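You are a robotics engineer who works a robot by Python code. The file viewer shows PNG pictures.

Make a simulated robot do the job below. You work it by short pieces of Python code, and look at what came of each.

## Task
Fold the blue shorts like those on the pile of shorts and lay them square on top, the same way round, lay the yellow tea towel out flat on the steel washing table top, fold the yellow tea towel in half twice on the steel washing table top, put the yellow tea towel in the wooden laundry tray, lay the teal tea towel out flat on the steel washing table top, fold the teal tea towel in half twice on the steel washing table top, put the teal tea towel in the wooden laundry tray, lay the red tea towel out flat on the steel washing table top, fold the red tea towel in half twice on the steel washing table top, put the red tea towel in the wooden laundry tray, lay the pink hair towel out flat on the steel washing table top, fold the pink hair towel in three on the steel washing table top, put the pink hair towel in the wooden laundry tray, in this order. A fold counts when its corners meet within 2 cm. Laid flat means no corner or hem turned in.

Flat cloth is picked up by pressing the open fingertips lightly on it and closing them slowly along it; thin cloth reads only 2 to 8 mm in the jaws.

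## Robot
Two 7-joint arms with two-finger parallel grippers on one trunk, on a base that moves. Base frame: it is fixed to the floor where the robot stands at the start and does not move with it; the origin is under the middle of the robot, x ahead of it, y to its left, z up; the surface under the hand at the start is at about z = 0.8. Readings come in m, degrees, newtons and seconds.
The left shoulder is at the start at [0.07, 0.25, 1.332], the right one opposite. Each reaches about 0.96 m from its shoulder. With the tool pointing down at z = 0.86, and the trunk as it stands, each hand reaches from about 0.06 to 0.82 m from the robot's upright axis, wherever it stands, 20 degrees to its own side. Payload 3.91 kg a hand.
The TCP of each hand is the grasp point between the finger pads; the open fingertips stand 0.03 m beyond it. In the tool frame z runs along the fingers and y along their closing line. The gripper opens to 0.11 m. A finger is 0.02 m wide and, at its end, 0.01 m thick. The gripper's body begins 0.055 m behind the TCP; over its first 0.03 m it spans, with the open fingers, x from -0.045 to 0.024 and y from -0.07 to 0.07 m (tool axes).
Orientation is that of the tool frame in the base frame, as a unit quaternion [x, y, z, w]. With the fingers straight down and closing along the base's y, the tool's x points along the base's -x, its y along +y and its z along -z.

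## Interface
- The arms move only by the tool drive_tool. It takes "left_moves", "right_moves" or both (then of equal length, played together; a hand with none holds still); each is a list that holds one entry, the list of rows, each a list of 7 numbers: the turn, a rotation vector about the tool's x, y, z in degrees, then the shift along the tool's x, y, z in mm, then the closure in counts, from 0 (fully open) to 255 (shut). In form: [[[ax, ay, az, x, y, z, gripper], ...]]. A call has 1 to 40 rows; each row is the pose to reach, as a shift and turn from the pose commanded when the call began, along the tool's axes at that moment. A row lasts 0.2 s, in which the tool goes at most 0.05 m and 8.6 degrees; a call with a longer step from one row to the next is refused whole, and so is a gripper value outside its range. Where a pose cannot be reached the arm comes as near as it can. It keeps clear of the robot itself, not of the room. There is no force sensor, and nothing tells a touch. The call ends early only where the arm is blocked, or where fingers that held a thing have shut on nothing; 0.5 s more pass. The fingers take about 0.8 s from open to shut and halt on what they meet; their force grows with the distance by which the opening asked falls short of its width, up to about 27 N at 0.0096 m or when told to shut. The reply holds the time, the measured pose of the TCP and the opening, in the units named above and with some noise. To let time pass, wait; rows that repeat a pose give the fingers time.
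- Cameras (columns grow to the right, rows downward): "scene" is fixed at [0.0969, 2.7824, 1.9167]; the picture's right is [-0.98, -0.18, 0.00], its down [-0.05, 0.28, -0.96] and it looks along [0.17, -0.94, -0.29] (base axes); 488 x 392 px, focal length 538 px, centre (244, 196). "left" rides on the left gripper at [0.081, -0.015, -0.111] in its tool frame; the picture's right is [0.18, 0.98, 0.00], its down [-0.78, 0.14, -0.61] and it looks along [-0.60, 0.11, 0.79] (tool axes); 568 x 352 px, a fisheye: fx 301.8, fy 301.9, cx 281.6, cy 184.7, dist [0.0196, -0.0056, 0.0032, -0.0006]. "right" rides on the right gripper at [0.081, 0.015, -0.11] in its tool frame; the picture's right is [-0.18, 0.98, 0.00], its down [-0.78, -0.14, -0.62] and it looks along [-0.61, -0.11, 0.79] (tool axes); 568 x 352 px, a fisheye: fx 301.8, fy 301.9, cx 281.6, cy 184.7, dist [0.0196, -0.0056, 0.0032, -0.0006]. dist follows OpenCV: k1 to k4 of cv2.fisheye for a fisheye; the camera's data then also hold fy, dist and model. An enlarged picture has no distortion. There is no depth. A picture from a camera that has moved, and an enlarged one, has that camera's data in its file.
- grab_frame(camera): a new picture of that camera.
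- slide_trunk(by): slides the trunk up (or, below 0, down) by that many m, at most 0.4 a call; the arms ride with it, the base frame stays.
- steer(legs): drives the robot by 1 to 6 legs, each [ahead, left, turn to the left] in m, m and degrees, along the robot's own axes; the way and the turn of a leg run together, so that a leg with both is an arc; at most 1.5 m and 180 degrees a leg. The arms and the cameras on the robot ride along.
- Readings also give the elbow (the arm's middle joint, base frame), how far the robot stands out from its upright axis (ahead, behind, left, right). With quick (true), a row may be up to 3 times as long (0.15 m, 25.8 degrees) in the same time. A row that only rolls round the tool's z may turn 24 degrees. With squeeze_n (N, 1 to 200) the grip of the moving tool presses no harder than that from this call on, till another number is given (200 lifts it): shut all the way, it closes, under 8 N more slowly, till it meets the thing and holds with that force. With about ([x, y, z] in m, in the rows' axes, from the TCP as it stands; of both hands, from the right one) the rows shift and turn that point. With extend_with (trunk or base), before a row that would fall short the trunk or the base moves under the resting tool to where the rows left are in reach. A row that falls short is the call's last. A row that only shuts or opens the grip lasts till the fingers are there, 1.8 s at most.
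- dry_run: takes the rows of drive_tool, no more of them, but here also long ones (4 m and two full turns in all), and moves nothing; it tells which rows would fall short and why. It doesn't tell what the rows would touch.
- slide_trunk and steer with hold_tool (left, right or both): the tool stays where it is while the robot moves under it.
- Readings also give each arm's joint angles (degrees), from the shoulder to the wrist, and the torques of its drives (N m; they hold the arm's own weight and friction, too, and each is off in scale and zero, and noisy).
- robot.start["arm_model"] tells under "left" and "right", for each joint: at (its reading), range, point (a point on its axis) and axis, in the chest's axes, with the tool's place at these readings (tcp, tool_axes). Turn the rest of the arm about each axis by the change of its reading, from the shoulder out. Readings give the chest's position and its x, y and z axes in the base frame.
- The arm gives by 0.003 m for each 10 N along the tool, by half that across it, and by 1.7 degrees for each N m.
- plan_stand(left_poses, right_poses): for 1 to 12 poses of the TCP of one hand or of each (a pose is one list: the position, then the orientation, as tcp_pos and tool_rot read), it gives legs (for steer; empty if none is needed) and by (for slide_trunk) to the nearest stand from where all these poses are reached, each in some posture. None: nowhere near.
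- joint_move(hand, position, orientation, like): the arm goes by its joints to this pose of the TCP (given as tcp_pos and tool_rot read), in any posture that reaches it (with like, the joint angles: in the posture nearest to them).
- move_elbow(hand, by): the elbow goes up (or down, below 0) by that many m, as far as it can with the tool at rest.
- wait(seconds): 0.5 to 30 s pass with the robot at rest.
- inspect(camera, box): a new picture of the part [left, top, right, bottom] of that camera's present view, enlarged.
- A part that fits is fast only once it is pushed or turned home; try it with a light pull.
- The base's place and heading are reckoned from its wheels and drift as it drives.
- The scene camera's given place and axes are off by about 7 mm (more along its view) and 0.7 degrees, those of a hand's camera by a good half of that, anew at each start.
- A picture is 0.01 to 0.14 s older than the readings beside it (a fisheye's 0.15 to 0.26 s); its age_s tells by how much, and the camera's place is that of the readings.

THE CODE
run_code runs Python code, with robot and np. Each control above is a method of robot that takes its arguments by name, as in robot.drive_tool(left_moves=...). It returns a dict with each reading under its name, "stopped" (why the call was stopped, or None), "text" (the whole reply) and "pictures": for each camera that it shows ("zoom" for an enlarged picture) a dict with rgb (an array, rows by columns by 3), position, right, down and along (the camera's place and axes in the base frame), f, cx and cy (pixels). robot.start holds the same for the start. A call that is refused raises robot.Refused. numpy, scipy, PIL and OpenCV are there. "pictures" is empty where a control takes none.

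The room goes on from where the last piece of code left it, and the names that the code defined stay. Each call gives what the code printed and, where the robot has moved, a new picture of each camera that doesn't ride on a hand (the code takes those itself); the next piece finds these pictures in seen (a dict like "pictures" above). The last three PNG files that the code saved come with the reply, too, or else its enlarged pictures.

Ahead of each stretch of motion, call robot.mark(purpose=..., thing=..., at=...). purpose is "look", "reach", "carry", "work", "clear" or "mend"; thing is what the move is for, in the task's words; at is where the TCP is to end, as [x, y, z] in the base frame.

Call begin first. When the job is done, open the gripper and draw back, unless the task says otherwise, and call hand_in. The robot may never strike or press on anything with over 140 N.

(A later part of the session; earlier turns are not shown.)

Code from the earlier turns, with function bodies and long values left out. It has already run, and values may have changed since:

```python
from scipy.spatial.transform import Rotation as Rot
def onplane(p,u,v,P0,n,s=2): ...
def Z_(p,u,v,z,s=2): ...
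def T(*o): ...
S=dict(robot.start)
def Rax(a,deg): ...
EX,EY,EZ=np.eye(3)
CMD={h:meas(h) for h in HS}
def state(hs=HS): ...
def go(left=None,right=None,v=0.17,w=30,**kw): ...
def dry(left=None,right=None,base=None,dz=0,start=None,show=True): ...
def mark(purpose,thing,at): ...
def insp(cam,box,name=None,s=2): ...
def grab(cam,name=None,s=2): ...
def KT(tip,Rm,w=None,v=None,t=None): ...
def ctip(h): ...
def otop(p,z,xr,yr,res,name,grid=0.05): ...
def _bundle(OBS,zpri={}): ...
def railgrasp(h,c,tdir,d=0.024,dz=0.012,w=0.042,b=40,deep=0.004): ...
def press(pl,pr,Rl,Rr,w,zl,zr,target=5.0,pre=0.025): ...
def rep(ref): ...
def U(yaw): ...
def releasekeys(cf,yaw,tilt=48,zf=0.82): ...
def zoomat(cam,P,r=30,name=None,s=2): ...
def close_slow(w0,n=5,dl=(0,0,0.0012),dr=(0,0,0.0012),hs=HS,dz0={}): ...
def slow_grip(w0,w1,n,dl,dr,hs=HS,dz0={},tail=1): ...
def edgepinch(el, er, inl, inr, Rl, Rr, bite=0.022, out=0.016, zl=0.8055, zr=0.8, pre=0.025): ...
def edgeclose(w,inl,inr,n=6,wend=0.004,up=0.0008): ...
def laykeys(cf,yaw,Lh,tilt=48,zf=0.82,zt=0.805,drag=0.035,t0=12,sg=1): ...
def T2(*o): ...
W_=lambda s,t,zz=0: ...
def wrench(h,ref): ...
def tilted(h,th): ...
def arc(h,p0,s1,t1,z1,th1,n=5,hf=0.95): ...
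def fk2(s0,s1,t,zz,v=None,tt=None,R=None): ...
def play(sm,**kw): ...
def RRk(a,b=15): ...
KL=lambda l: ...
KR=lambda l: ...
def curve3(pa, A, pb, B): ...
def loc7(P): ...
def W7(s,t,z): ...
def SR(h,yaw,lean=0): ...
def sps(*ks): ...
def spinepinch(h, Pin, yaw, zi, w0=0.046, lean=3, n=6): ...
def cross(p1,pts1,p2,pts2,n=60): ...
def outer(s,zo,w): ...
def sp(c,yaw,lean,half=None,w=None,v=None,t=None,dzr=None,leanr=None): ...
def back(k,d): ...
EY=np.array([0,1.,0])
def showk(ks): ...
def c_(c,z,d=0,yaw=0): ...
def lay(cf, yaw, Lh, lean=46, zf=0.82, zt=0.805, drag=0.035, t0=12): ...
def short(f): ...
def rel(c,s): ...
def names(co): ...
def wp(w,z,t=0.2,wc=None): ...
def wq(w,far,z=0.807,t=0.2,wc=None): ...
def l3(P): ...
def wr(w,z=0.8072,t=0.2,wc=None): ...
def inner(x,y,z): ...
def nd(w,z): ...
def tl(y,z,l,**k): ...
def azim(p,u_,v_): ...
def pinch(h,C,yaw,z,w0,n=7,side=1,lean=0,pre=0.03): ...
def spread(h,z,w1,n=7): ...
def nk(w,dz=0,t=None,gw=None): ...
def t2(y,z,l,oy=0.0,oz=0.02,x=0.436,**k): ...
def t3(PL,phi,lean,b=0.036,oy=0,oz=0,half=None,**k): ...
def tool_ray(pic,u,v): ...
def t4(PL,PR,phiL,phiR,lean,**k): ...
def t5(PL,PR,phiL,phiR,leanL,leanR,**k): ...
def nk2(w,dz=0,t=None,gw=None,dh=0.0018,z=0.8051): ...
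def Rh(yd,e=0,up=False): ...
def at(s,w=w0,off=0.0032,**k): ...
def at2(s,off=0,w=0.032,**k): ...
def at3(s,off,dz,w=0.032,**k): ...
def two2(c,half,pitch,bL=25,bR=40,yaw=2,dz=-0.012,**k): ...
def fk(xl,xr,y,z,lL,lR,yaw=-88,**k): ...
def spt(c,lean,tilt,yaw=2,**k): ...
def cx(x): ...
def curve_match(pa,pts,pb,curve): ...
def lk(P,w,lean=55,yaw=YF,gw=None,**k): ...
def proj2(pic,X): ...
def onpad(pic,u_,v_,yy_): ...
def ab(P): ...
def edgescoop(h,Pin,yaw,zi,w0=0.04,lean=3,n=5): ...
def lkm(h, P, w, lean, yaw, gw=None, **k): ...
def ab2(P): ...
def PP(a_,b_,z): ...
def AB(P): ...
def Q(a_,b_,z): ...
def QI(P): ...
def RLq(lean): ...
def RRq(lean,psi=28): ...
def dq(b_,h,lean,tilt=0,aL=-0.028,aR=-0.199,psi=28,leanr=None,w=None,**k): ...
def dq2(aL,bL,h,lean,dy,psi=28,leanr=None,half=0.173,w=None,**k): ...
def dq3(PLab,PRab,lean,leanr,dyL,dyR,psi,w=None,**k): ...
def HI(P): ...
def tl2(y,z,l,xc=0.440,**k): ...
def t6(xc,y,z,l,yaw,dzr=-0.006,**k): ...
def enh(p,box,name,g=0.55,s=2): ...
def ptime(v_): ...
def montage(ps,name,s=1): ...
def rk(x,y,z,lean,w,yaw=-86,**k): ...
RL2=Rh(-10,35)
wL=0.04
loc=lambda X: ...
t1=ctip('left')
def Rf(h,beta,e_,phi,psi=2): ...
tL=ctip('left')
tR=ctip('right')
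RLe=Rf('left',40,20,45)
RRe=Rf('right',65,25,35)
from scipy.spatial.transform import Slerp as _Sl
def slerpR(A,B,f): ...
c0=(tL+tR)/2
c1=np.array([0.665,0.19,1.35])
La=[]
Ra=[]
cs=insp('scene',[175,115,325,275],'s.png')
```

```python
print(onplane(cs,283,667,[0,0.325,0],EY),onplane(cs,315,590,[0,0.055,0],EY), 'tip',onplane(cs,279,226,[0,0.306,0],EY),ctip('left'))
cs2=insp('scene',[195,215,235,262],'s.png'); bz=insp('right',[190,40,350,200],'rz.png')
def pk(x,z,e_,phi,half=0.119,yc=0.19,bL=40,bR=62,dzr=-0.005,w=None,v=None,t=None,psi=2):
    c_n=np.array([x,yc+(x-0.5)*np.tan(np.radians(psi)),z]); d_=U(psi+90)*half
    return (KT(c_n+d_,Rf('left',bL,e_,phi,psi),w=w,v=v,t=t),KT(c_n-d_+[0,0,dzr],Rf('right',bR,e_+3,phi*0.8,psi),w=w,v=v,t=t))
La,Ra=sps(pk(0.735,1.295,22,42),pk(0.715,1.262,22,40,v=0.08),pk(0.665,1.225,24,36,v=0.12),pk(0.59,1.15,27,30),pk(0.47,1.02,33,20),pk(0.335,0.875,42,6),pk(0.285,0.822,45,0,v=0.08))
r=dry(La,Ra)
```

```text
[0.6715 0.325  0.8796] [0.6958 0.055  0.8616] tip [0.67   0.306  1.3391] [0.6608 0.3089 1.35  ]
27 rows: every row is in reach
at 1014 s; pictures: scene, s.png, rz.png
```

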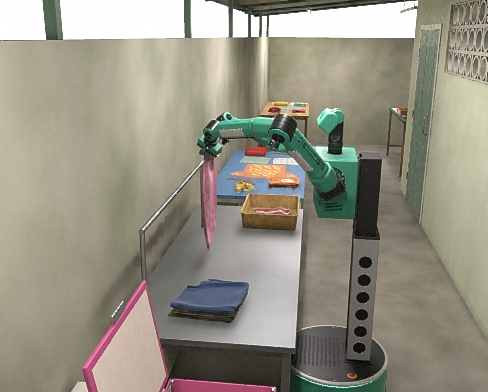

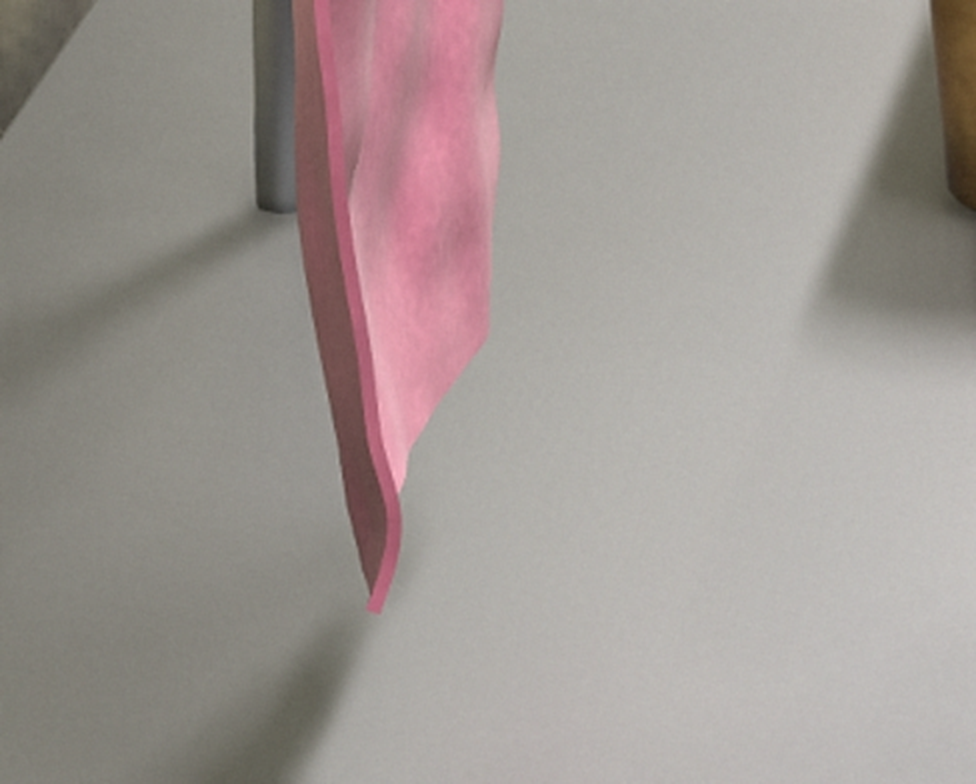

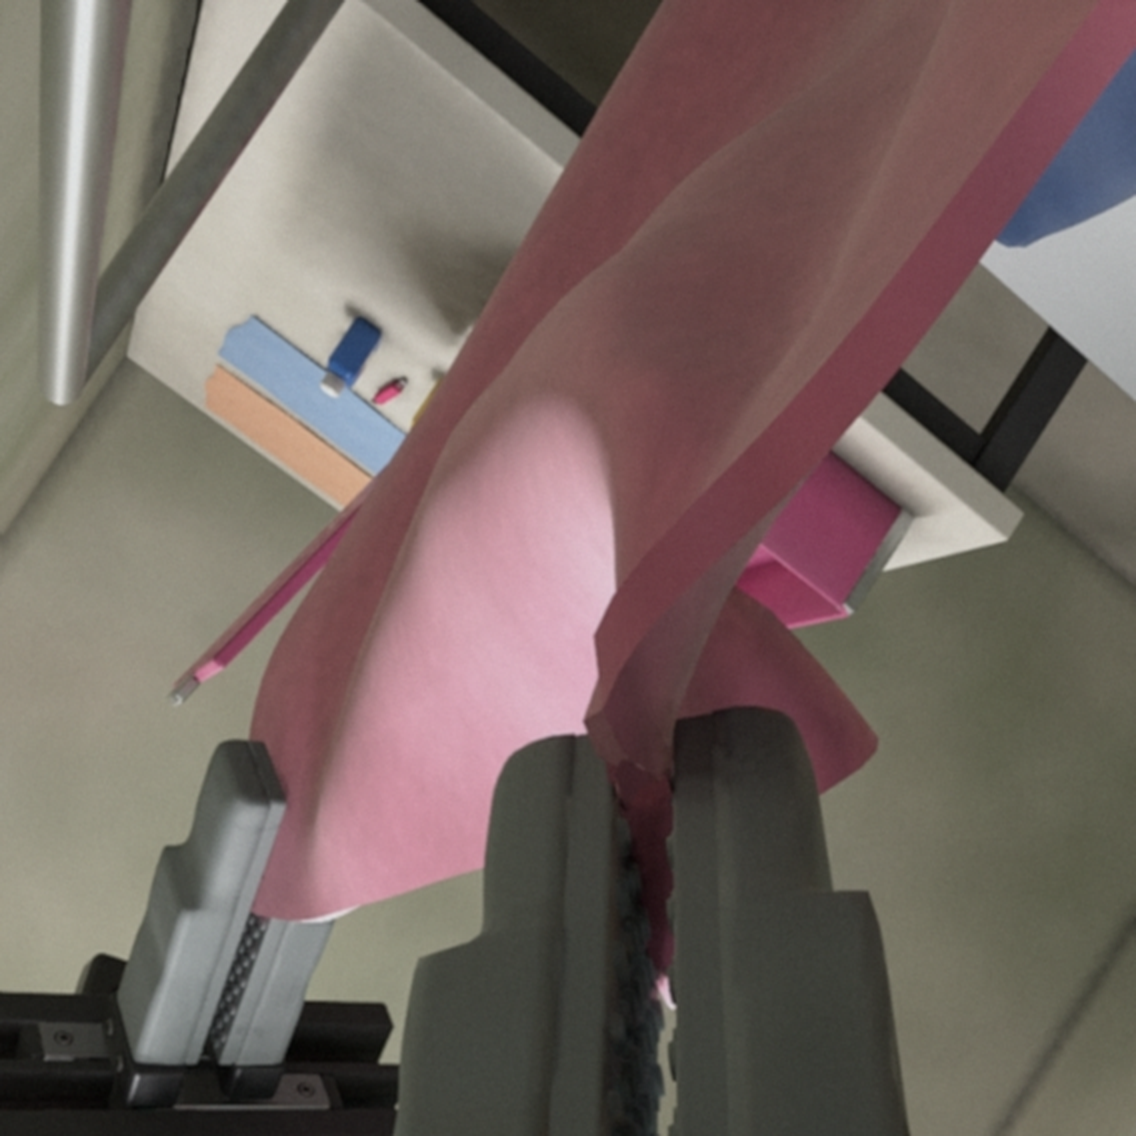

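```python
def pk(x,z,e_,phi,half=0.126,yc=0.19,bL=40,bR=62,dzr=0.006,dxr=0.0,w=None,v=None,t=None,psi=2):
    c_n=np.array([x,yc+(x-0.5)*np.tan(np.radians(psi)),z]); d_=U(psi+90)*half
    return (KT(c_n+d_,Rf('left',bL,e_,phi,psi),w=w,v=v,t=t),KT(c_n-d_+[dxr,0,dzr],Rf('right',bR,e_+3,phi*0.8,psi),w=w,v=v,t=t))
La,Ra=sps(pk(0.735,1.30,22,42,v=0.08),pk(0.72,1.265,22,40,v=0.06),pk(0.665,1.233,24,36,v=0.10),pk(0.59,1.158,27,30),pk(0.47,1.033,33,20,dzr=0.003,dxr=-0.003),pk(0.335,0.885,42,6,dzr=-0.002,dxr=-0.008),pk(0.278,0.823,45,0,v=0.08,dzr=-0.006,dxr=-0.011))
r=dry(La,Ra)
if 'every row' in r['text']:
    mark('work','pink hair towel',list(La[-1]['p']))
    go(La,Ra,v=0.15,w=30); state()
    a=grab('left','l.png'); b=grab('right','r.png'); cs=insp('scene',[185,215,305,300],'s.png')
```

```text
32 rows: left hand would fall short: row 23, 24, 25, 26, 27, 28, 29 (row 23: joint 4 at its end (1 is at the shoulder); short by 0.01 m and 0.0 degrees; another posture of the arm reaches the last pose; with extend_with the robot looks for a place from which the rows are in reach)
at 1014 s; pictures: scene
```

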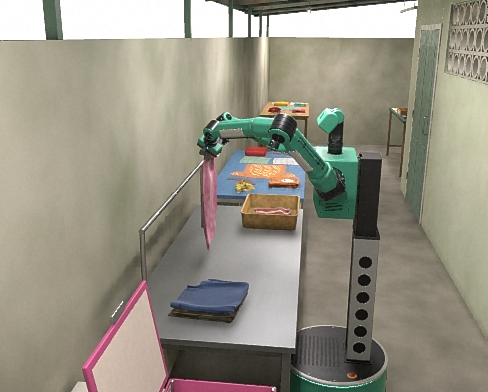

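```python
for (p1,e1,p2,e2) in [(30,30,14,38),(34,28,20,34),(36,26,26,30)]:
    La,Ra=sps(pk(0.735,1.30,22,42,v=0.08),pk(0.72,1.265,22,40,v=0.06),pk(0.665,1.233,24,38,v=0.10),pk(0.59,1.158,25,36),pk(0.47,1.033,e1,p1,dzr=0.003,dxr=-0.003),pk(0.335,0.885,e2,p2,dzr=-0.002,dxr=-0.008),pk(0.278,0.823,44,2,v=0.08,dzr=-0.006,dxr=-0.011))
    r=dry(La,Ra)
    if 'every row' in r['text']: break
```

```text
32 rows: left hand would fall short: row 25, 26 (row 25: joint 4 at its end (1 is at the shoulder); short by 0.022 m and 1.0 degrees; another posture of the arm reaches the last pose; with extend_with the robot looks for a place from which the rows are in reach)
32 rows: every row is in reach
at 1014 s; pictures: scene
```

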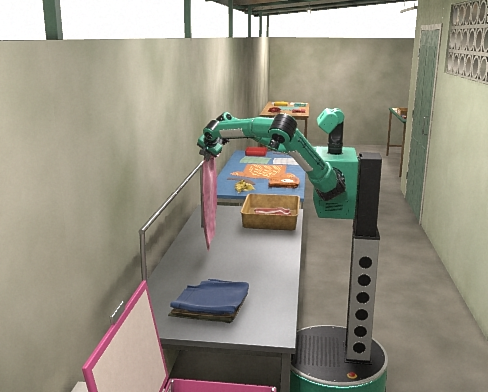

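```python
mark('work','pink hair towel',list(La[-1]['p']))
go(La,Ra,v=0.15,w=30); state()
a=grab('left','l.png'); b=grab('right','r.png'); cs=insp('scene',[185,215,305,300],'s.png')
```

```text
left p [0.2573 0.3202 0.8445] dev mm [-0.  -1.3  0.1] rot 0.1 w 0.0035 q [ -43.   28.  -17.  140. -163.   47.   78.] elb [-0.15  0.59  0.99]
right p [0.2634 0.037  0.839 ] dev mm [ 0.4 -0.9 -0.2] rot 0.4 w 0.0031 q [ 26.  62. -92. 137.   3. -37. -54.] elb [ 0.18 -0.44  1.09]
t 1021.9 chest [0.0132, 0.1576, 1.2701] base [0.0071, 0.1577, 0.7]
at 1022 s; pictures: scene, l.png, r.png, s.png
```

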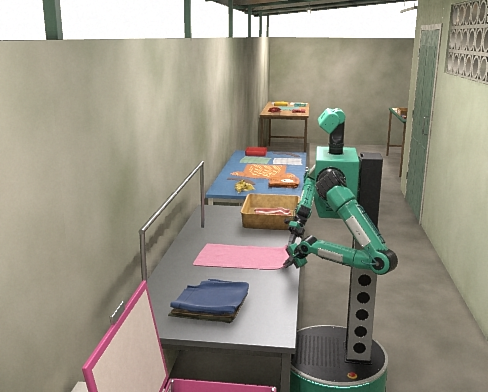

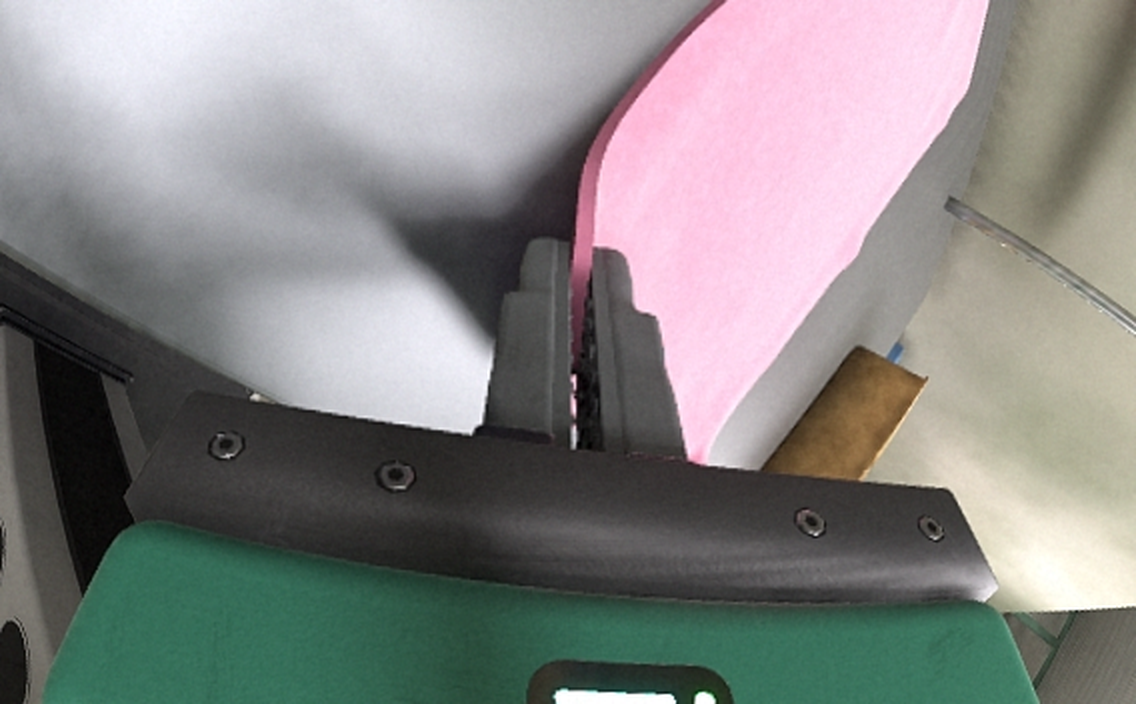

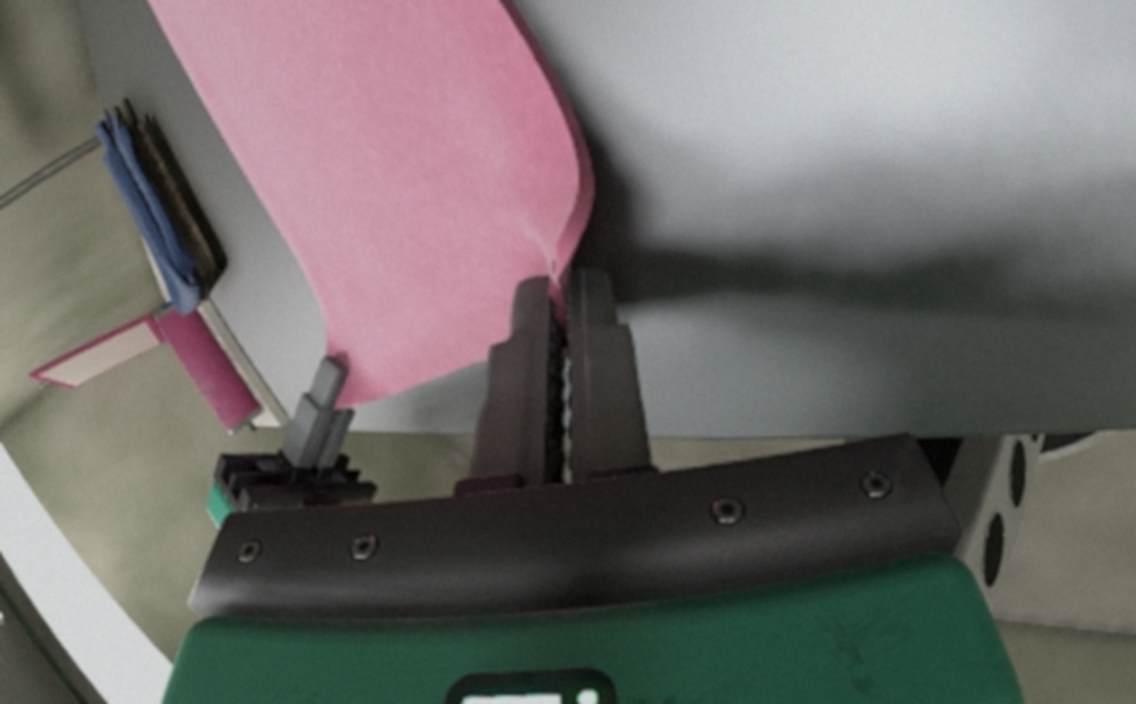

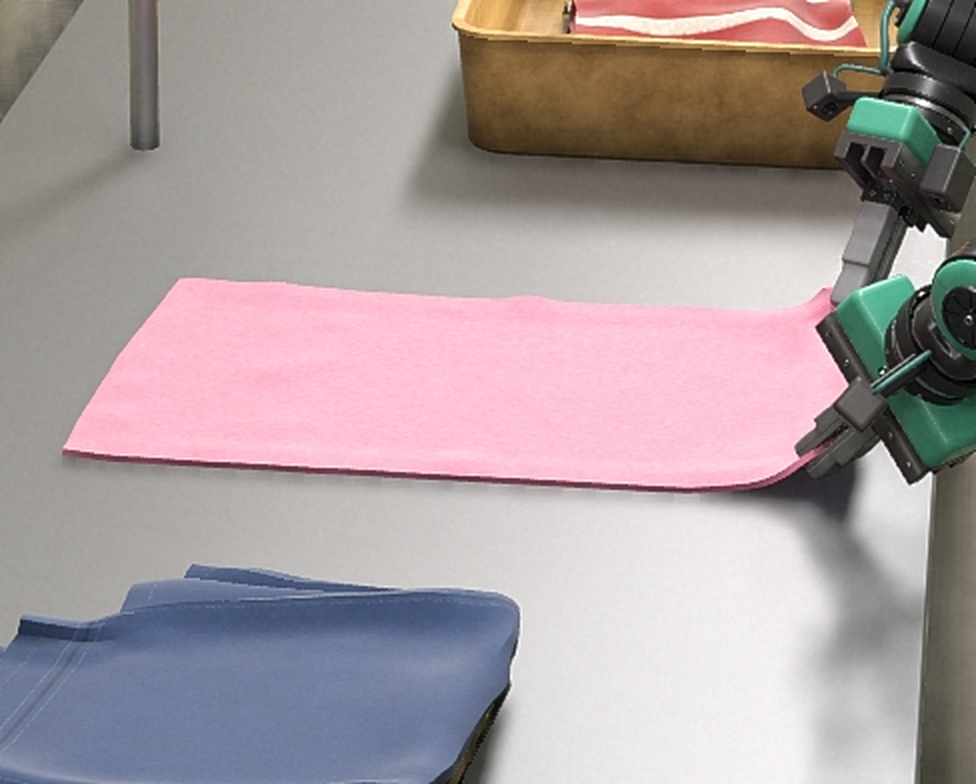

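```python
for u_,v_ in [(63,450),(180,279)]: print(np.round(Z_(cs,u_,v_,0.803),4))
tL=ctip('left'); tR=ctip('right'); RLc=CMD['left'][1]; RRc=CMD['right'][1]
La=[KT(tL+[0,0,0.003],RLc,w=0.02,t=0.6),KT(tL-0.035*U(-38)+[0,0,0.012],RLc,w=0.026,v=0.06),KT(tL-0.035*U(-38)+[0.01,0.01,0.06],SR('left',-36,28),w=0.035,v=0.1),KT([0.36,0.36,0.97],SR('left',-20,5),w=0.045),KT([0.52,0.33,0.99],SR('left',10,0),w=0.048)]
Ra=[KT(tR+[0,0,0.003],RRc,w=0.02,t=0.6),KT(tR-0.03*U(64)+[0,0,0.012],RRc,w=0.026,v=0.06),KT(tR-0.03*U(64)+[0.01,-0.01,0.06],SR('right',55,28),w=0.035,v=0.1),KT([0.37,0.01,0.97],SR('right',28,5),w=0.045),KT([0.53,0.05,0.99],SR('right',-6,0),w=0.048)]
r=dry(La,Ra)
if 'every row' in r['text']:
    mark('clear','pink hair towel',[0.52,0.33,1.02])
    go(La,Ra,v=0.15,w=35); state()
    a=grab('left','l.png'); b=grab('right','r.png'); cs=insp('scene',[185,215,305,300],'s.png')
```

```text
[0.7518 0.331  0.803 ]
[0.7436 0.037  0.803 ]
21 rows: left hand would fall short: row 7, 8, 9, 10, 11, 12, 13, 14, 15, 16, 17, 18, 19, 20, 21 (row 7: joint 4 at its end (1 is at the shoulder); short by 0.007 m and 2.0 degrees; another posture of the arm reaches the last pose; with extend_with the robot looks for a place from which the rows are in reach)
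right hand would fall short: row 8, 9, 10, 11, 12, 13, 14, 15, 16, 17, 18, 19 (row 8: joint 4 at its end (1 is at the shoulder); short by 0.013 m and 4.0 degrees; another posture of the arm reaches the last pose; with extend_with the robot looks for a place from which the rows are in reach)
at 1022 s; pictures: scene
```

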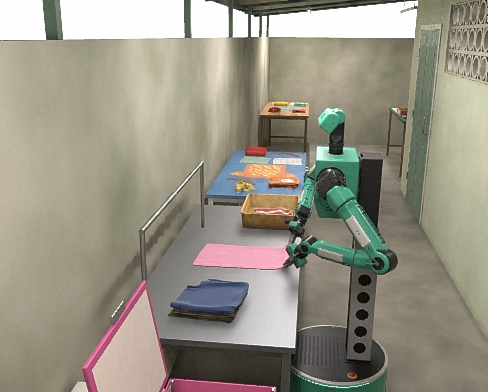

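```python
La=[KT(tL+[0,0,0.003],RLc,w=0.02,t=0.6),KT(tL-0.034*U(-52)+[0,0,0.008],SR('left',-46,46),w=0.026,v=0.06),KT([0.29,0.37,0.865],SR('left',-50,36),w=0.035,v=0.1),KT([0.40,0.37,0.94],SR('left',-25,10),w=0.045),KT([0.53,0.33,0.99],SR('left',10,0),w=0.048)]
Ra=[KT(tR+[0,0,0.003],RRc,w=0.02,t=0.6),KT(tR-0.03*U(68)+[0,0,0.008],SR('right',66,44),w=0.026,v=0.06),KT([0.31,-0.005,0.86],SR('right',60,32),w=0.035,v=0.1),KT([0.41,0.005,0.94],SR('right',30,8),w=0.045),KT([0.54,0.05,0.99],SR('right',-6,0),w=0.048)]
r=dry(La,Ra)
if 'every row' in r['text']:
    mark('clear','pink hair towel',[0.53,0.33,1.02])
    go(La,Ra,v=0.15,w=35); state()
    a=grab('left','l.png'); b=grab('right','r.png'); cs=insp('scene',[185,215,305,300],'s.png')
```

```text
22 rows: left hand would fall short: row 9, 10, 11, 12, 13, 14, 15, 16, 17 (row 9: joint 4 at its end (1 is at the shoulder); short by 0.007 m and 1.0 degrees; another posture of the arm reaches the last pose; with extend_with the robot looks for a place from which the rows are in reach)
at 1022 s; pictures: scene
```

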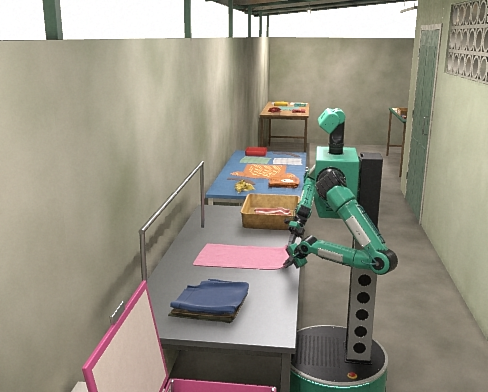

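```python
ok=False
for k3,k4 in [(KT([0.305,0.372,0.848],SR('left',-58,40),w=0.035,v=0.1),KT([0.42,0.375,0.90],SR('left',-40,14),w=0.045)),(KT([0.31,0.378,0.84],SR('left',-66,42),w=0.035,v=0.1),KT([0.43,0.38,0.89],SR('left',-50,20),w=0.045))]:
    La=[KT(tL+[0,0,0.003],RLc,w=0.02,t=0.6),KT(tL-0.034*U(-55)+[0,0,0.006],SR('left',-48,46),w=0.026,v=0.06),k3,k4,KT([0.54,0.33,0.98],SR('left',5,0),w=0.048)]
    r=dry(La,Ra)
    if 'every row' in r['text']: ok=True; break
if ok:
    mark('clear','pink hair towel',[0.54,0.33,1.01])
    go(La,Ra,v=0.15,w=35); state()
    a=grab('left','l.png'); b=grab('right','r.png'); cs=insp('scene',[185,215,305,300],'s.png')
```

```text
24 rows: every row is in reach
left p [0.5396 0.3279 1.0103] dev mm [-0.4 -2.1  0.3] rot 0.2 w 0.048 q [  52.   31.  -51.  108. -118.  113.  154.] elb [0.36 0.61 1.06]
right p [0.5405 0.0491 1.0193] dev mm [ 0.5 -0.9 -0.7] rot 0.1 w 0.0484 q [  67.   34.  -71.  108.   74. -101.  -13.] elb [ 0.41 -0.29  1.15]
t 1026.9 chest [0.0167, 0.1581, 1.2705] base [0.0071, 0.1577, 0.7]
at 1027 s; pictures: scene, l.png, r.png, s.png
```

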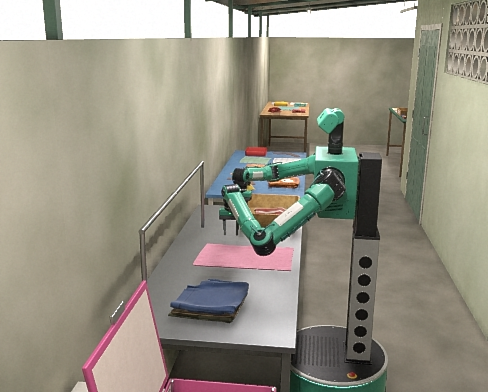

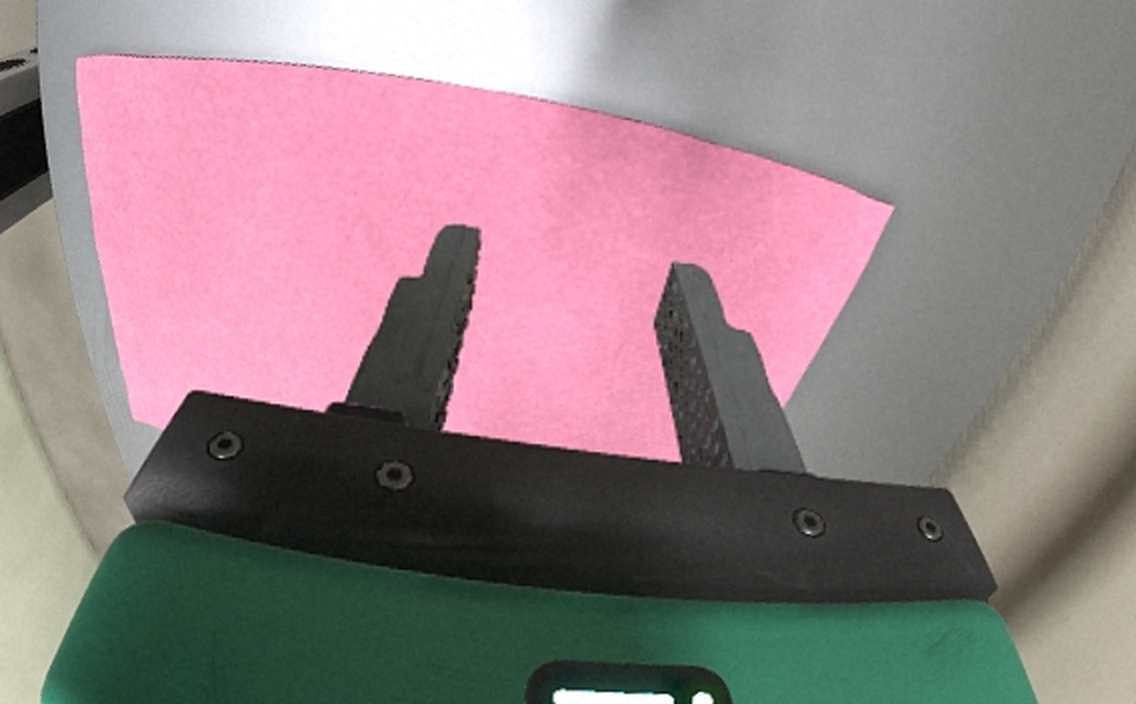

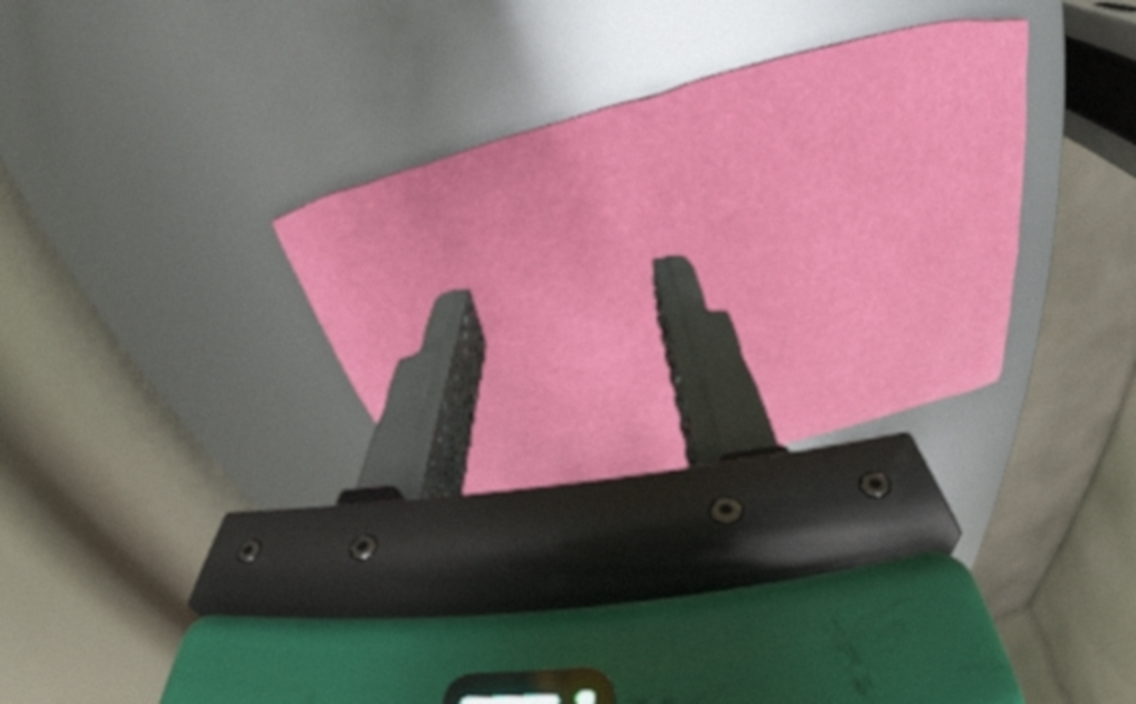

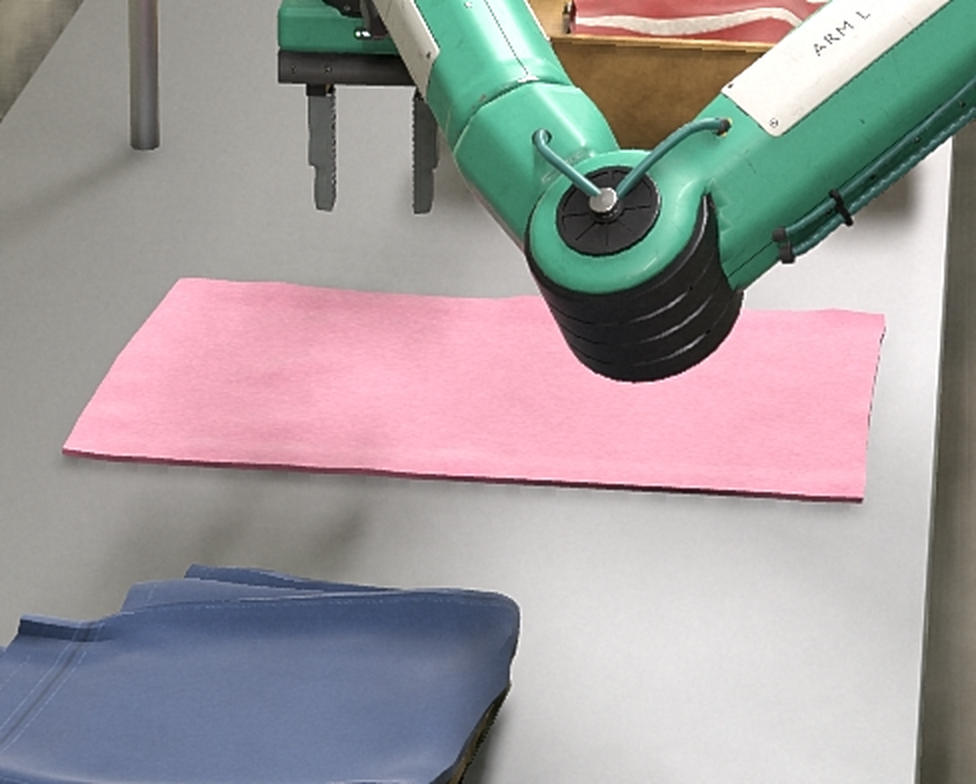

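```python
PKFLAT=(a,b,cs)
print('NL',T((a,77,58),(b,999,379)),'NR',T((a,134,419),(b,1028,20)))
for z in (0.806,0.809):
    print(z,'L: NL',np.round(Z_(a,77,58,z),4),'FL',np.round(Z_(a,894,206,z),4),'NR',np.round(Z_(a,134,419,z),4))
for z in (0.802,0.806):
    print(z,'R: NR',np.round(Z_(b,1028,20,z),4),'FR',np.round(Z_(b,273,221,z),4),'NL',np.round(Z_(b,999,379,z),4))
otop(a,0.809,(0.2,0.8),(-0.05,0.45),0.0005,'o1.png',grid=0.05)
otop(b,0.805,(0.2,0.8),(-0.05,0.45),0.0005,'o2.png',grid=0.05)
```

```text
NL (array([0.2412, 0.3192, 0.8083]), [0.0029, 0.0029]) NR (array([0.2501, 0.0305, 0.8134]), [0.0035, 0.0035])
0.806 L: NL [0.2352 0.3182 0.806 ] FL [0.7376 0.3383 0.806 ] NR [0.2388 0.0188 0.806 ]
0.809 L: NL [0.2379 0.319  0.809 ] FL [0.7355 0.3389 0.809 ] NR [0.2415 0.0225 0.809 ]
0.802 R: NR [0.2452 0.0323 0.802 ] FR [0.7331 0.0466 0.802 ] NL [0.2397 0.3238 0.802 ]
0.806 R: NR [0.2485 0.0314 0.806 ] FR [0.7305 0.0456 0.806 ] NL [0.2431 0.3194 0.806 ]
at 1027 s; pictures: o1.png, o2.png
```

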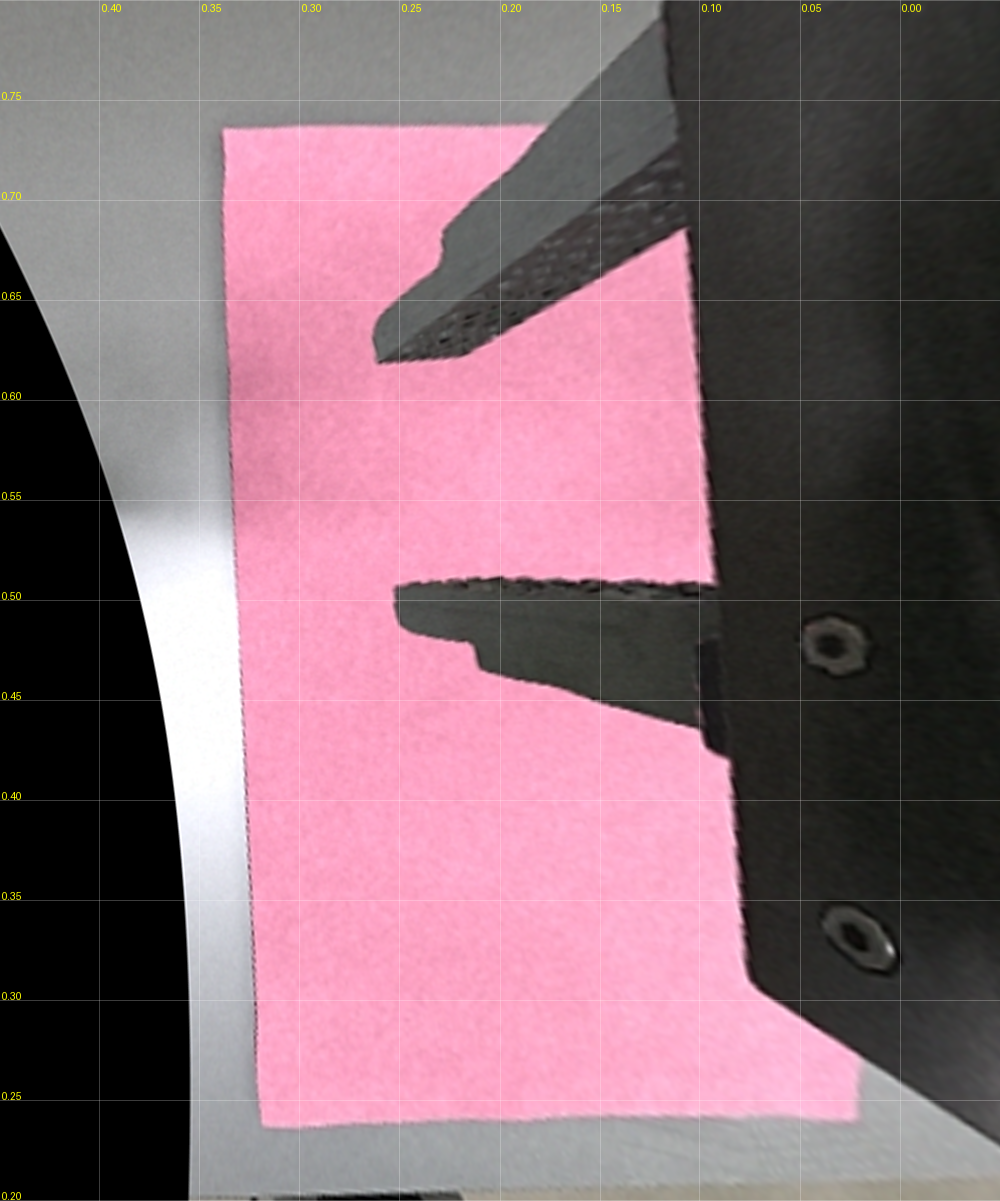

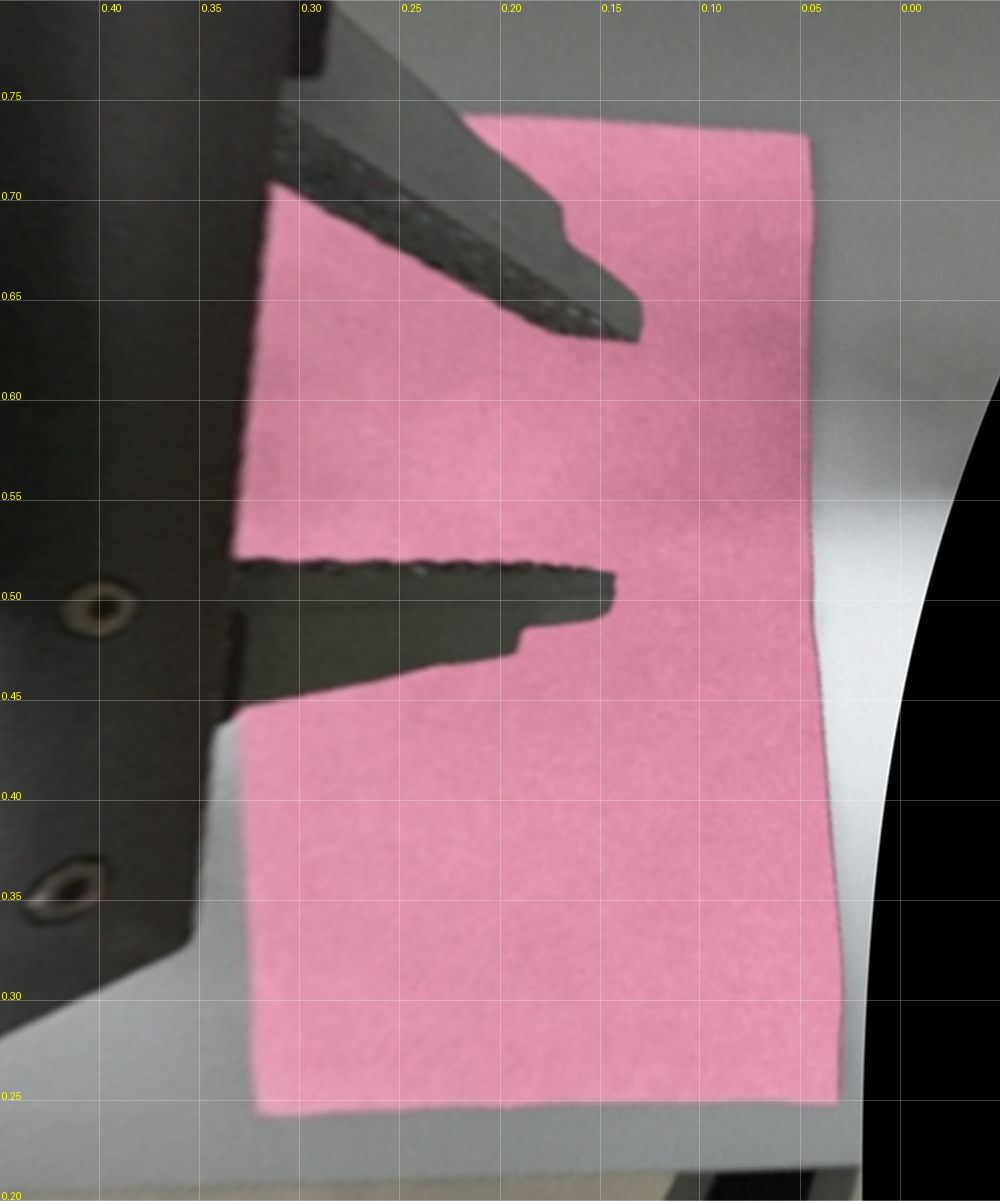

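```python
print([np.round(Z_(cs,u_,v_,0.803),4) for u_,v_ in [(63,450),(863,499),(180,279),(885,314)]])
FL=np.array([0.736,0.339,0]); FR=np.array([0.732,0.046,0])
def plan1(yL,yR):
    PL=FL-0.04*U(yL); PR=FR-0.04*U(yR)
    La=[KT(PL+0.025*U(yL)+[0,0,0.86],SR('left',yL,0),w=0.05),KT(PL+0.025*U(yL)+[0,0,0.805],SR('left',yL,-3),w=0.05),KT(PL+[0,0,0.805],SR('left',yL,0),w=0),KT([0.66,PL[1],0.89],SR('left',yL*0.6,5)),KT([0.57,PL[1],0.93],SR('left',0,20)),KT([0.48,PL[1]-0.006,0.88],SR('left',-yL*0.7,36)),KT([0.445,PL[1]-0.01,0.828],SR('left',-yL,44))]
    Ra=[KT(PR+0.025*U(yR)+[0,0,0.86],SR('right',yR,0),w=0.05),KT(PR+0.025*U(yR)+[0,0,0.80],SR('right',yR,-3),w=0.05),KT(PR+[0,0,0.80],SR('right',yR,0),w=0),KT([0.66,PR[1],0.89],SR('right',yR*0.6,5)),KT([0.57,PR[1],0.93],SR('right',0,20)),KT([0.48,PR[1]-0.006,0.88],SR('right',-yR*0.7,36)),KT([0.445,PR[1]-0.01,0.822],SR('right',-yR,44))]
    return La,Ra
for yL in (37,25):
    La,Ra=plan1(yL,-33); r=dry(La,Ra)
```

```text
[array([0.7518, 0.331 , 0.803 ]), array([0.2521, 0.3279, 0.803 ]), array([0.7436, 0.037 , 0.803 ]), array([0.2595, 0.0269, 0.803 ])]
24 rows: every row is in reach
23 rows: left hand would fall short: row 22, 23 (row 22: joint 5 at its end (1 is at the shoulder); short by 0.023 m and 3.0 degrees; another posture of the arm reaches the last pose; with extend_with the robot looks for a place from which the rows are in reach)
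at 1027 s; pictures: scene
```

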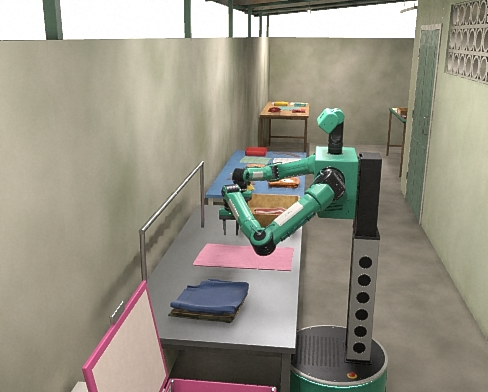

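```python
AM=robot.start['arm_model']
print([k for k in S.keys()])
def fk(h,q,chest=None):
    m=AM[h]; Rm=np.eye(3); t=np.zeros(3); pts=[]
    for i in range(7):
        ax=np.array(m['axis'][i]); p0=np.array(m['point'][i]); pts.append(Rm@p0+t)
        Ri=Rot.from_rotvec(ax/np.linalg.norm(ax)*np.radians(q[i]-m['at'][i])).as_matrix()
        t=t+Rm@(p0-Ri@p0); Rm=Rm@Ri
    tcp=Rm@np.array(m['tcp'])+t; Rt=Rm@np.array(m['tool_axes']).T
    cp,cR=chest
    return cR@tcp+cp,cR@Rt,[cR@p+cp for p in pts]
chest=(np.array([0.0167,0.1581,1.2705]),Rax(EZ,0.7))
q0=np.array([52,31,-51,108,-118,113,154.])
p_,R_,pts=fk('left',q0,chest); print(np.round(p_,3),np.round(R_,2),np.round(pts[3],2))
from scipy.optimize import least_squares
def ik(h,p,Rm,qs,chest):
    def res(q):
        a_,b_,_=fk(h,q,chest); return np.concatenate([(a_-p)*100,Rot.from_matrix(b_.T@Rm).as_rotvec()*30,(q-qs)*0.003])
    return least_squares(res,qs).x
for tgt in ([0.56,0.33,1.01],[0.62,0.33,0.98],[0.70,0.32,0.92]):
    q1=ik('left',np.array(tgt),SR('left',30,0),np.array([80,40,-90,90,85,-90,20.]),chest); print(tgt,np.round(q1))
    for f_ in np.linspace(0,1,9):
        p_,R_,pts=fk('left',q0+(q1-q0)*f_,chest); print('  ',np.round(p_+0.03*R_[:,2],2),'cam',np.round(p_+R_@[0.09,-0.015,-0.11],2),'elb',np.round(pts[3],2))
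```

```text
['stopped', 'text', 'clock', 'left_tcp_pos', 'left_tool_rot', 'left_grip_width', 'left_joint angles', 'left_joint torques', 'left_elbow', 'right_tcp_pos', 'right_tool_rot', 'right_grip_width', 'right_joint angles', 'right_joint torques', 'right_elbow', 'trunk travel left (down, up)', 'robot x, y, heading', 'stands out', 'chest position', 'chest axes', 'pictures', 'arm_model', "left joints allow a turn about the tool's z of", "right joints allow a turn about the tool's z of", 'stopped in row 7 (left hand)', 'stopped in row 3 (left hand)', 'left hand out of reach, approached as far as the arm can', 'right hand out of reach, approached as far as the arm can']
[0.555 0.318 1.016] [[-0.09  1.    0.01]
 [ 1.    0.09 -0.01]
 [-0.01  0.01 -1.  ]] [0.36 0.6  1.07]
[0.56, 0.33, 1.01] [ 81.  41. -90. 107.  82. -87.   6.]
   [0.56 0.32 0.99] cam [0.53 0.41 1.13] elb [0.36 0.6  1.07]
   [0.52 0.2  1.02] cam [0.55 0.35 1.09] elb [0.37 0.61 1.09]
   [0.49 0.12 1.1 ] cam [0.55 0.28 1.09] elb [0.38 0.62 1.11]
   [0.52 0.09 1.2 ] cam [0.56 0.23 1.11] elb [0.38 0.62 1.12]
   [0.59 0.09 1.24] cam [0.58 0.21 1.13] elb [0.39 0.63 1.14]
   [0.68 0.13 1.22] cam [0.6  0.24 1.12] elb [0.39 0.64 1.16]
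   [0.71 0.18 1.12] cam [0.59 0.29 1.09] elb [0.39 0.64 1.18]
   [0.67 0.26 1.02] cam [0.54 0.35 1.08] elb [0.39 0.65 1.2 ]
   [0.56 0.33 0.98] cam [0.5  0.4  1.12] elb [0.39 0.66 1.22]
[0.62, 0.33, 0.98] [ 80.  36. -91.  94.  81. -84.  -2.]
   [0.56 0.32 0.99] cam [0.53 0.41 1.13] elb [0.36 0.6  1.07]
   [0.52 0.2  1.01] cam [0.56 0.35 1.09] elb [0.37 0.61 1.08]
   [0.51 0.12 1.09] cam [0.57 0.28 1.08] elb [0.38 0.61 1.1 ]
   [0.55 0.08 1.18] cam [0.58 0.23 1.1 ] elb [0.39 0.61 1.12]
   [0.63 0.09 1.22] cam [0.61 0.21 1.11] elb [0.39 0.62 1.14]
   [0.73 0.13 1.19] cam [0.64 0.24 1.09] elb [0.4  0.62 1.16]
   [0.77 0.19 1.09] cam [0.64 0.29 1.06] elb [0.4  0.62 1.17]
   [0.72 0.27 0.99] cam [0.6  0.35 1.06] elb [0.41 0.63 1.19]
   [0.62 0.33 0.95] cam [0.56 0.4  1.09] elb [0.41 0.63 1.21]
[0.7, 0.32, 0.92] [ 76.  26. -92.  72.  81. -79. -14.]
   [0.56 0.32 0.99] cam [0.53 0.41 1.13] elb [0.36 0.6  1.07]
   [0.53 0.2  1.  ] cam [0.57 0.35 1.08] elb [0.37 0.6  1.08]
   [0.53 0.12 1.07] cam [0.59 0.27 1.06] elb [0.38 0.6  1.09]
   [0.59 0.07 1.14] cam [0.62 0.22 1.06] elb [0.4  0.59 1.11]
   [0.69 0.08 1.17] cam [0.66 0.21 1.07] elb [0.41 0.59 1.12]
   [0.79 0.13 1.12] cam [0.7  0.24 1.04] elb [0.41 0.58 1.14]
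   [0.83 0.2  1.03] cam [0.7  0.29 1.01] elb [0.42 0.58 1.15]
   [0.8  0.27 0.93] cam [0.67 0.35 1.  ] elb [0.43 0.57 1.17]
   [0.7  0.32 0.89] cam [0.64 0.39 1.03] elb [0.44 0.57 1.18]
at 1027 s; pictures: none, as the robot has not moved
```

```python
def dryk(h,keys,**kw):
    s=[(k['p'],k['R'],128) for k in keys]
    r=robot.dry_run(**{h+'_moves':[rel(CMD[h],s)]}); print(r['text'][:420]); return r
def seqL(y1,y2,l2=-44):
    La,_=plan1(y1,-33)
    La=[KT([0.65,0.33,0.93],SR('left',y1*0.7,0))]+La
    La+=[KT([0.42,0.345,0.835],SR('left',-y1,44)),KT([0.39,0.35,0.87],SR('left',-y1,25)),KT([0.30,0.32,0.86],SR('left',-y2,0)),KT([0.26,0.305,0.806],SR('left',-y2,2)),KT([0.28,0.30,0.806],SR('left',-y2,0)),
         KT([0.33,0.30,0.88],SR('left',-y2*0.6,-10)),KT([0.42,0.30,0.93],SR('left',0,-22)),KT([0.50,0.305,0.89],SR('left',y2*0.7,-36)),KT([0.545,0.31,0.84],SR('left',y2,l2)),KT([0.58,0.325,0.85],SR('left',y2,l2)),KT([0.56,0.34,0.90],SR('left',-30,-15)),KT([0.495,0.315,0.86],SR('left',-88,0)),KT([0.495,0.315,0.81],SR('left',-88,0))]
    return La
for y1,y2 in [(37,33),(37,20),(37,10),(42,20)]:
    print(y1,y2); dryk('left',seqL(y1,y2))
```

```text
37 33
every row is in reach
37 20
every row is in reach
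37 10
every row is in reach
42 20
every row is in reach
at 1027 s; pictures: scene
```

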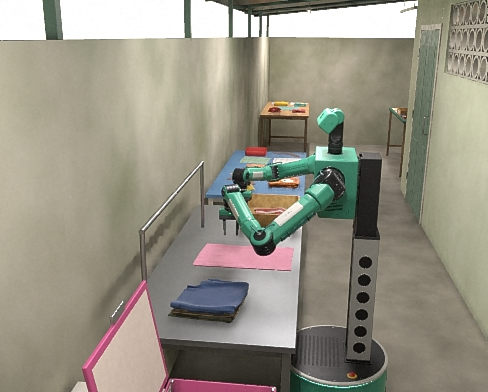

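```python
rng=np.array(AM['left']['range'])
def family(h,key,qs,zs=np.arange(0.92,1.32,0.04)):
    out=[]
    for ze in zs:
        def res(q):
            a_,b_,pts=fk(h,q,chest); return np.concatenate([(a_-key['p'])*100,Rot.from_matrix(b_.T@key['R']).as_rotvec()*30,[(pts[3][2]-ze)*30],(q-qs)*0.0005])
        s_=least_squares(res,qs); q=s_.x; a_,b_,pts=fk(h,q,chest)
        if abs(pts[3][2]-ze)<0.01 and np.linalg.norm(a_-key['p'])<0.003:
            ok=np.all(q>=rng[:,0])&np.all(q<=rng[:,1]); out.append((np.round(pts[3],2).tolist(),np.round(q).astype(int).tolist(),bool(ok)))
    return out
La=seqL(37,25)
for i,qs in [(2,[50,20,-60,55,-110,80,170]),(7,[10,40,-40,125,-150,50,100]),(11,[20,50,-60,130,-120,50,110]),(16,[70,30,-80,65,-80,110,170])]:
    print(i,np.round(La[i]['p'],3))
    for o in family('left',La[i],np.array(qs,float)): print('   ',o)
```

```text
2 [0.725 0.331 0.835]
    ([0.37, 0.42, 1.0], [45, 3, -20, 55, -162, 99, 142], True)
    ([0.4, 0.49, 1.04], [52, 13, -48, 55, -134, 91, 153], True)
    ([0.41, 0.52, 1.08], [59, 18, -67, 55, -118, 84, 159], True)
    ([0.43, 0.53, 1.12], [66, 20, -84, 55, -104, 77, 162], True)
    ([0.45, 0.53, 1.16], [73, 19, -100, 55, -91, 70, 163], True)
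    ([0.46, 0.51, 1.2], [81, 17, -116, 55, -77, 62, 162], True)
    ([0.47, 0.49, 1.24], [87, 12, -135, 55, -58, 54, 158], True)
    ([0.48, 0.42, 1.28], [94, 3, -160, 55, -27, 45, 146], False)
7 [0.428 0.317 0.85 ]
    ([0.01, 0.59, 0.92], [-13, 28, -21, 128, -156, 59, 86], True)
    ([0.06, 0.66, 0.96], [-6, 41, -34, 128, -159, 54, 102], True)
    ([0.11, 0.7, 1.0], [5, 49, -48, 128, -163, 50, 117], True)
    ([0.16, 0.73, 1.04], [18, 55, -64, 128, -168, 47, 131], False)
    ([0.21, 0.74, 1.08], [34, 57, -82, 128, -174, 46, 144], False)
    ([0.25, 0.74, 1.12], [51, 57, -102, 128, -180, 45, 158], False)
    ([0.3, 0.72, 1.16], [66, 54, -120, 128, -185, 45, 172], False)
    ([0.35, 0.7, 1.2], [78, 48, -135, 128, -191, 47, 186], False)
    ([0.39, 0.66, 1.24], [87, 39, -148, 128, -196, 50, 201], False)
    ([0.43, 0.59, 1.28], [94, 28, -159, 128, -201, 54, 218], False)
11 [0.259 0.305 0.836]
    ([0.05, 0.6, 0.92], [-7, 30, -45, 138, -164, 108, 121], False)
    ([0.14, 0.65, 0.96], [9, 40, -63, 138, -155, 102, 138], True)
    ([0.21, 0.67, 1.0], [25, 44, -79, 138, -149, 96, 149], True)
    ([0.26, 0.68, 1.04], [39, 45, -95, 138, -146, 90, 159], True)
    ([0.32, 0.67, 1.08], [52, 43, -108, 138, -143, 84, 167], True)
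    ([0.36, 0.65, 1.12], [64, 39, -120, 138, -142, 77, 175], False)
    ([0.4, 0.62, 1.16], [73, 34, -131, 138, -141, 71, 183], False)
    ([0.43, 0.58, 1.2], [81, 27, -139, 138, -141, 65, 192], False)
    ([0.46, 0.53, 1.24], [88, 18, -147, 138, -143, 58, 202], False)
    ([0.48, 0.46, 1.28], [94, 8, -154, 138, -147, 50, 215], False)
16 [0.564 0.319 0.862]
    ([0.33, 0.46, 0.96], [36, 8, -21, 67, -126, 130, 145], False)
    ([0.35, 0.53, 1.0], [42, 19, -43, 67, -102, 117, 152], False)
    ([0.37, 0.56, 1.04], [50, 25, -59, 67, -89, 108, 153], True)
    ([0.39, 0.58, 1.08], [57, 28, -74, 67, -78, 100, 152], True)
    ([0.4, 0.59, 1.12], [65, 29, -89, 67, -67, 93, 150], True)
    ([0.42, 0.58, 1.16], [73, 28, -104, 67, -57, 86, 146], True)
    ([0.44, 0.57, 1.2], [80, 25, -118, 67, -45, 80, 141], True)
    ([0.46, 0.54, 1.24], [87, 20, -134, 67, -31, 75, 134], True)
    ([0.47, 0.49, 1.28], [94, 12, -152, 67, -12, 71, 123], False)
at 1027 s; pictures: none, as the robot has not moved
```

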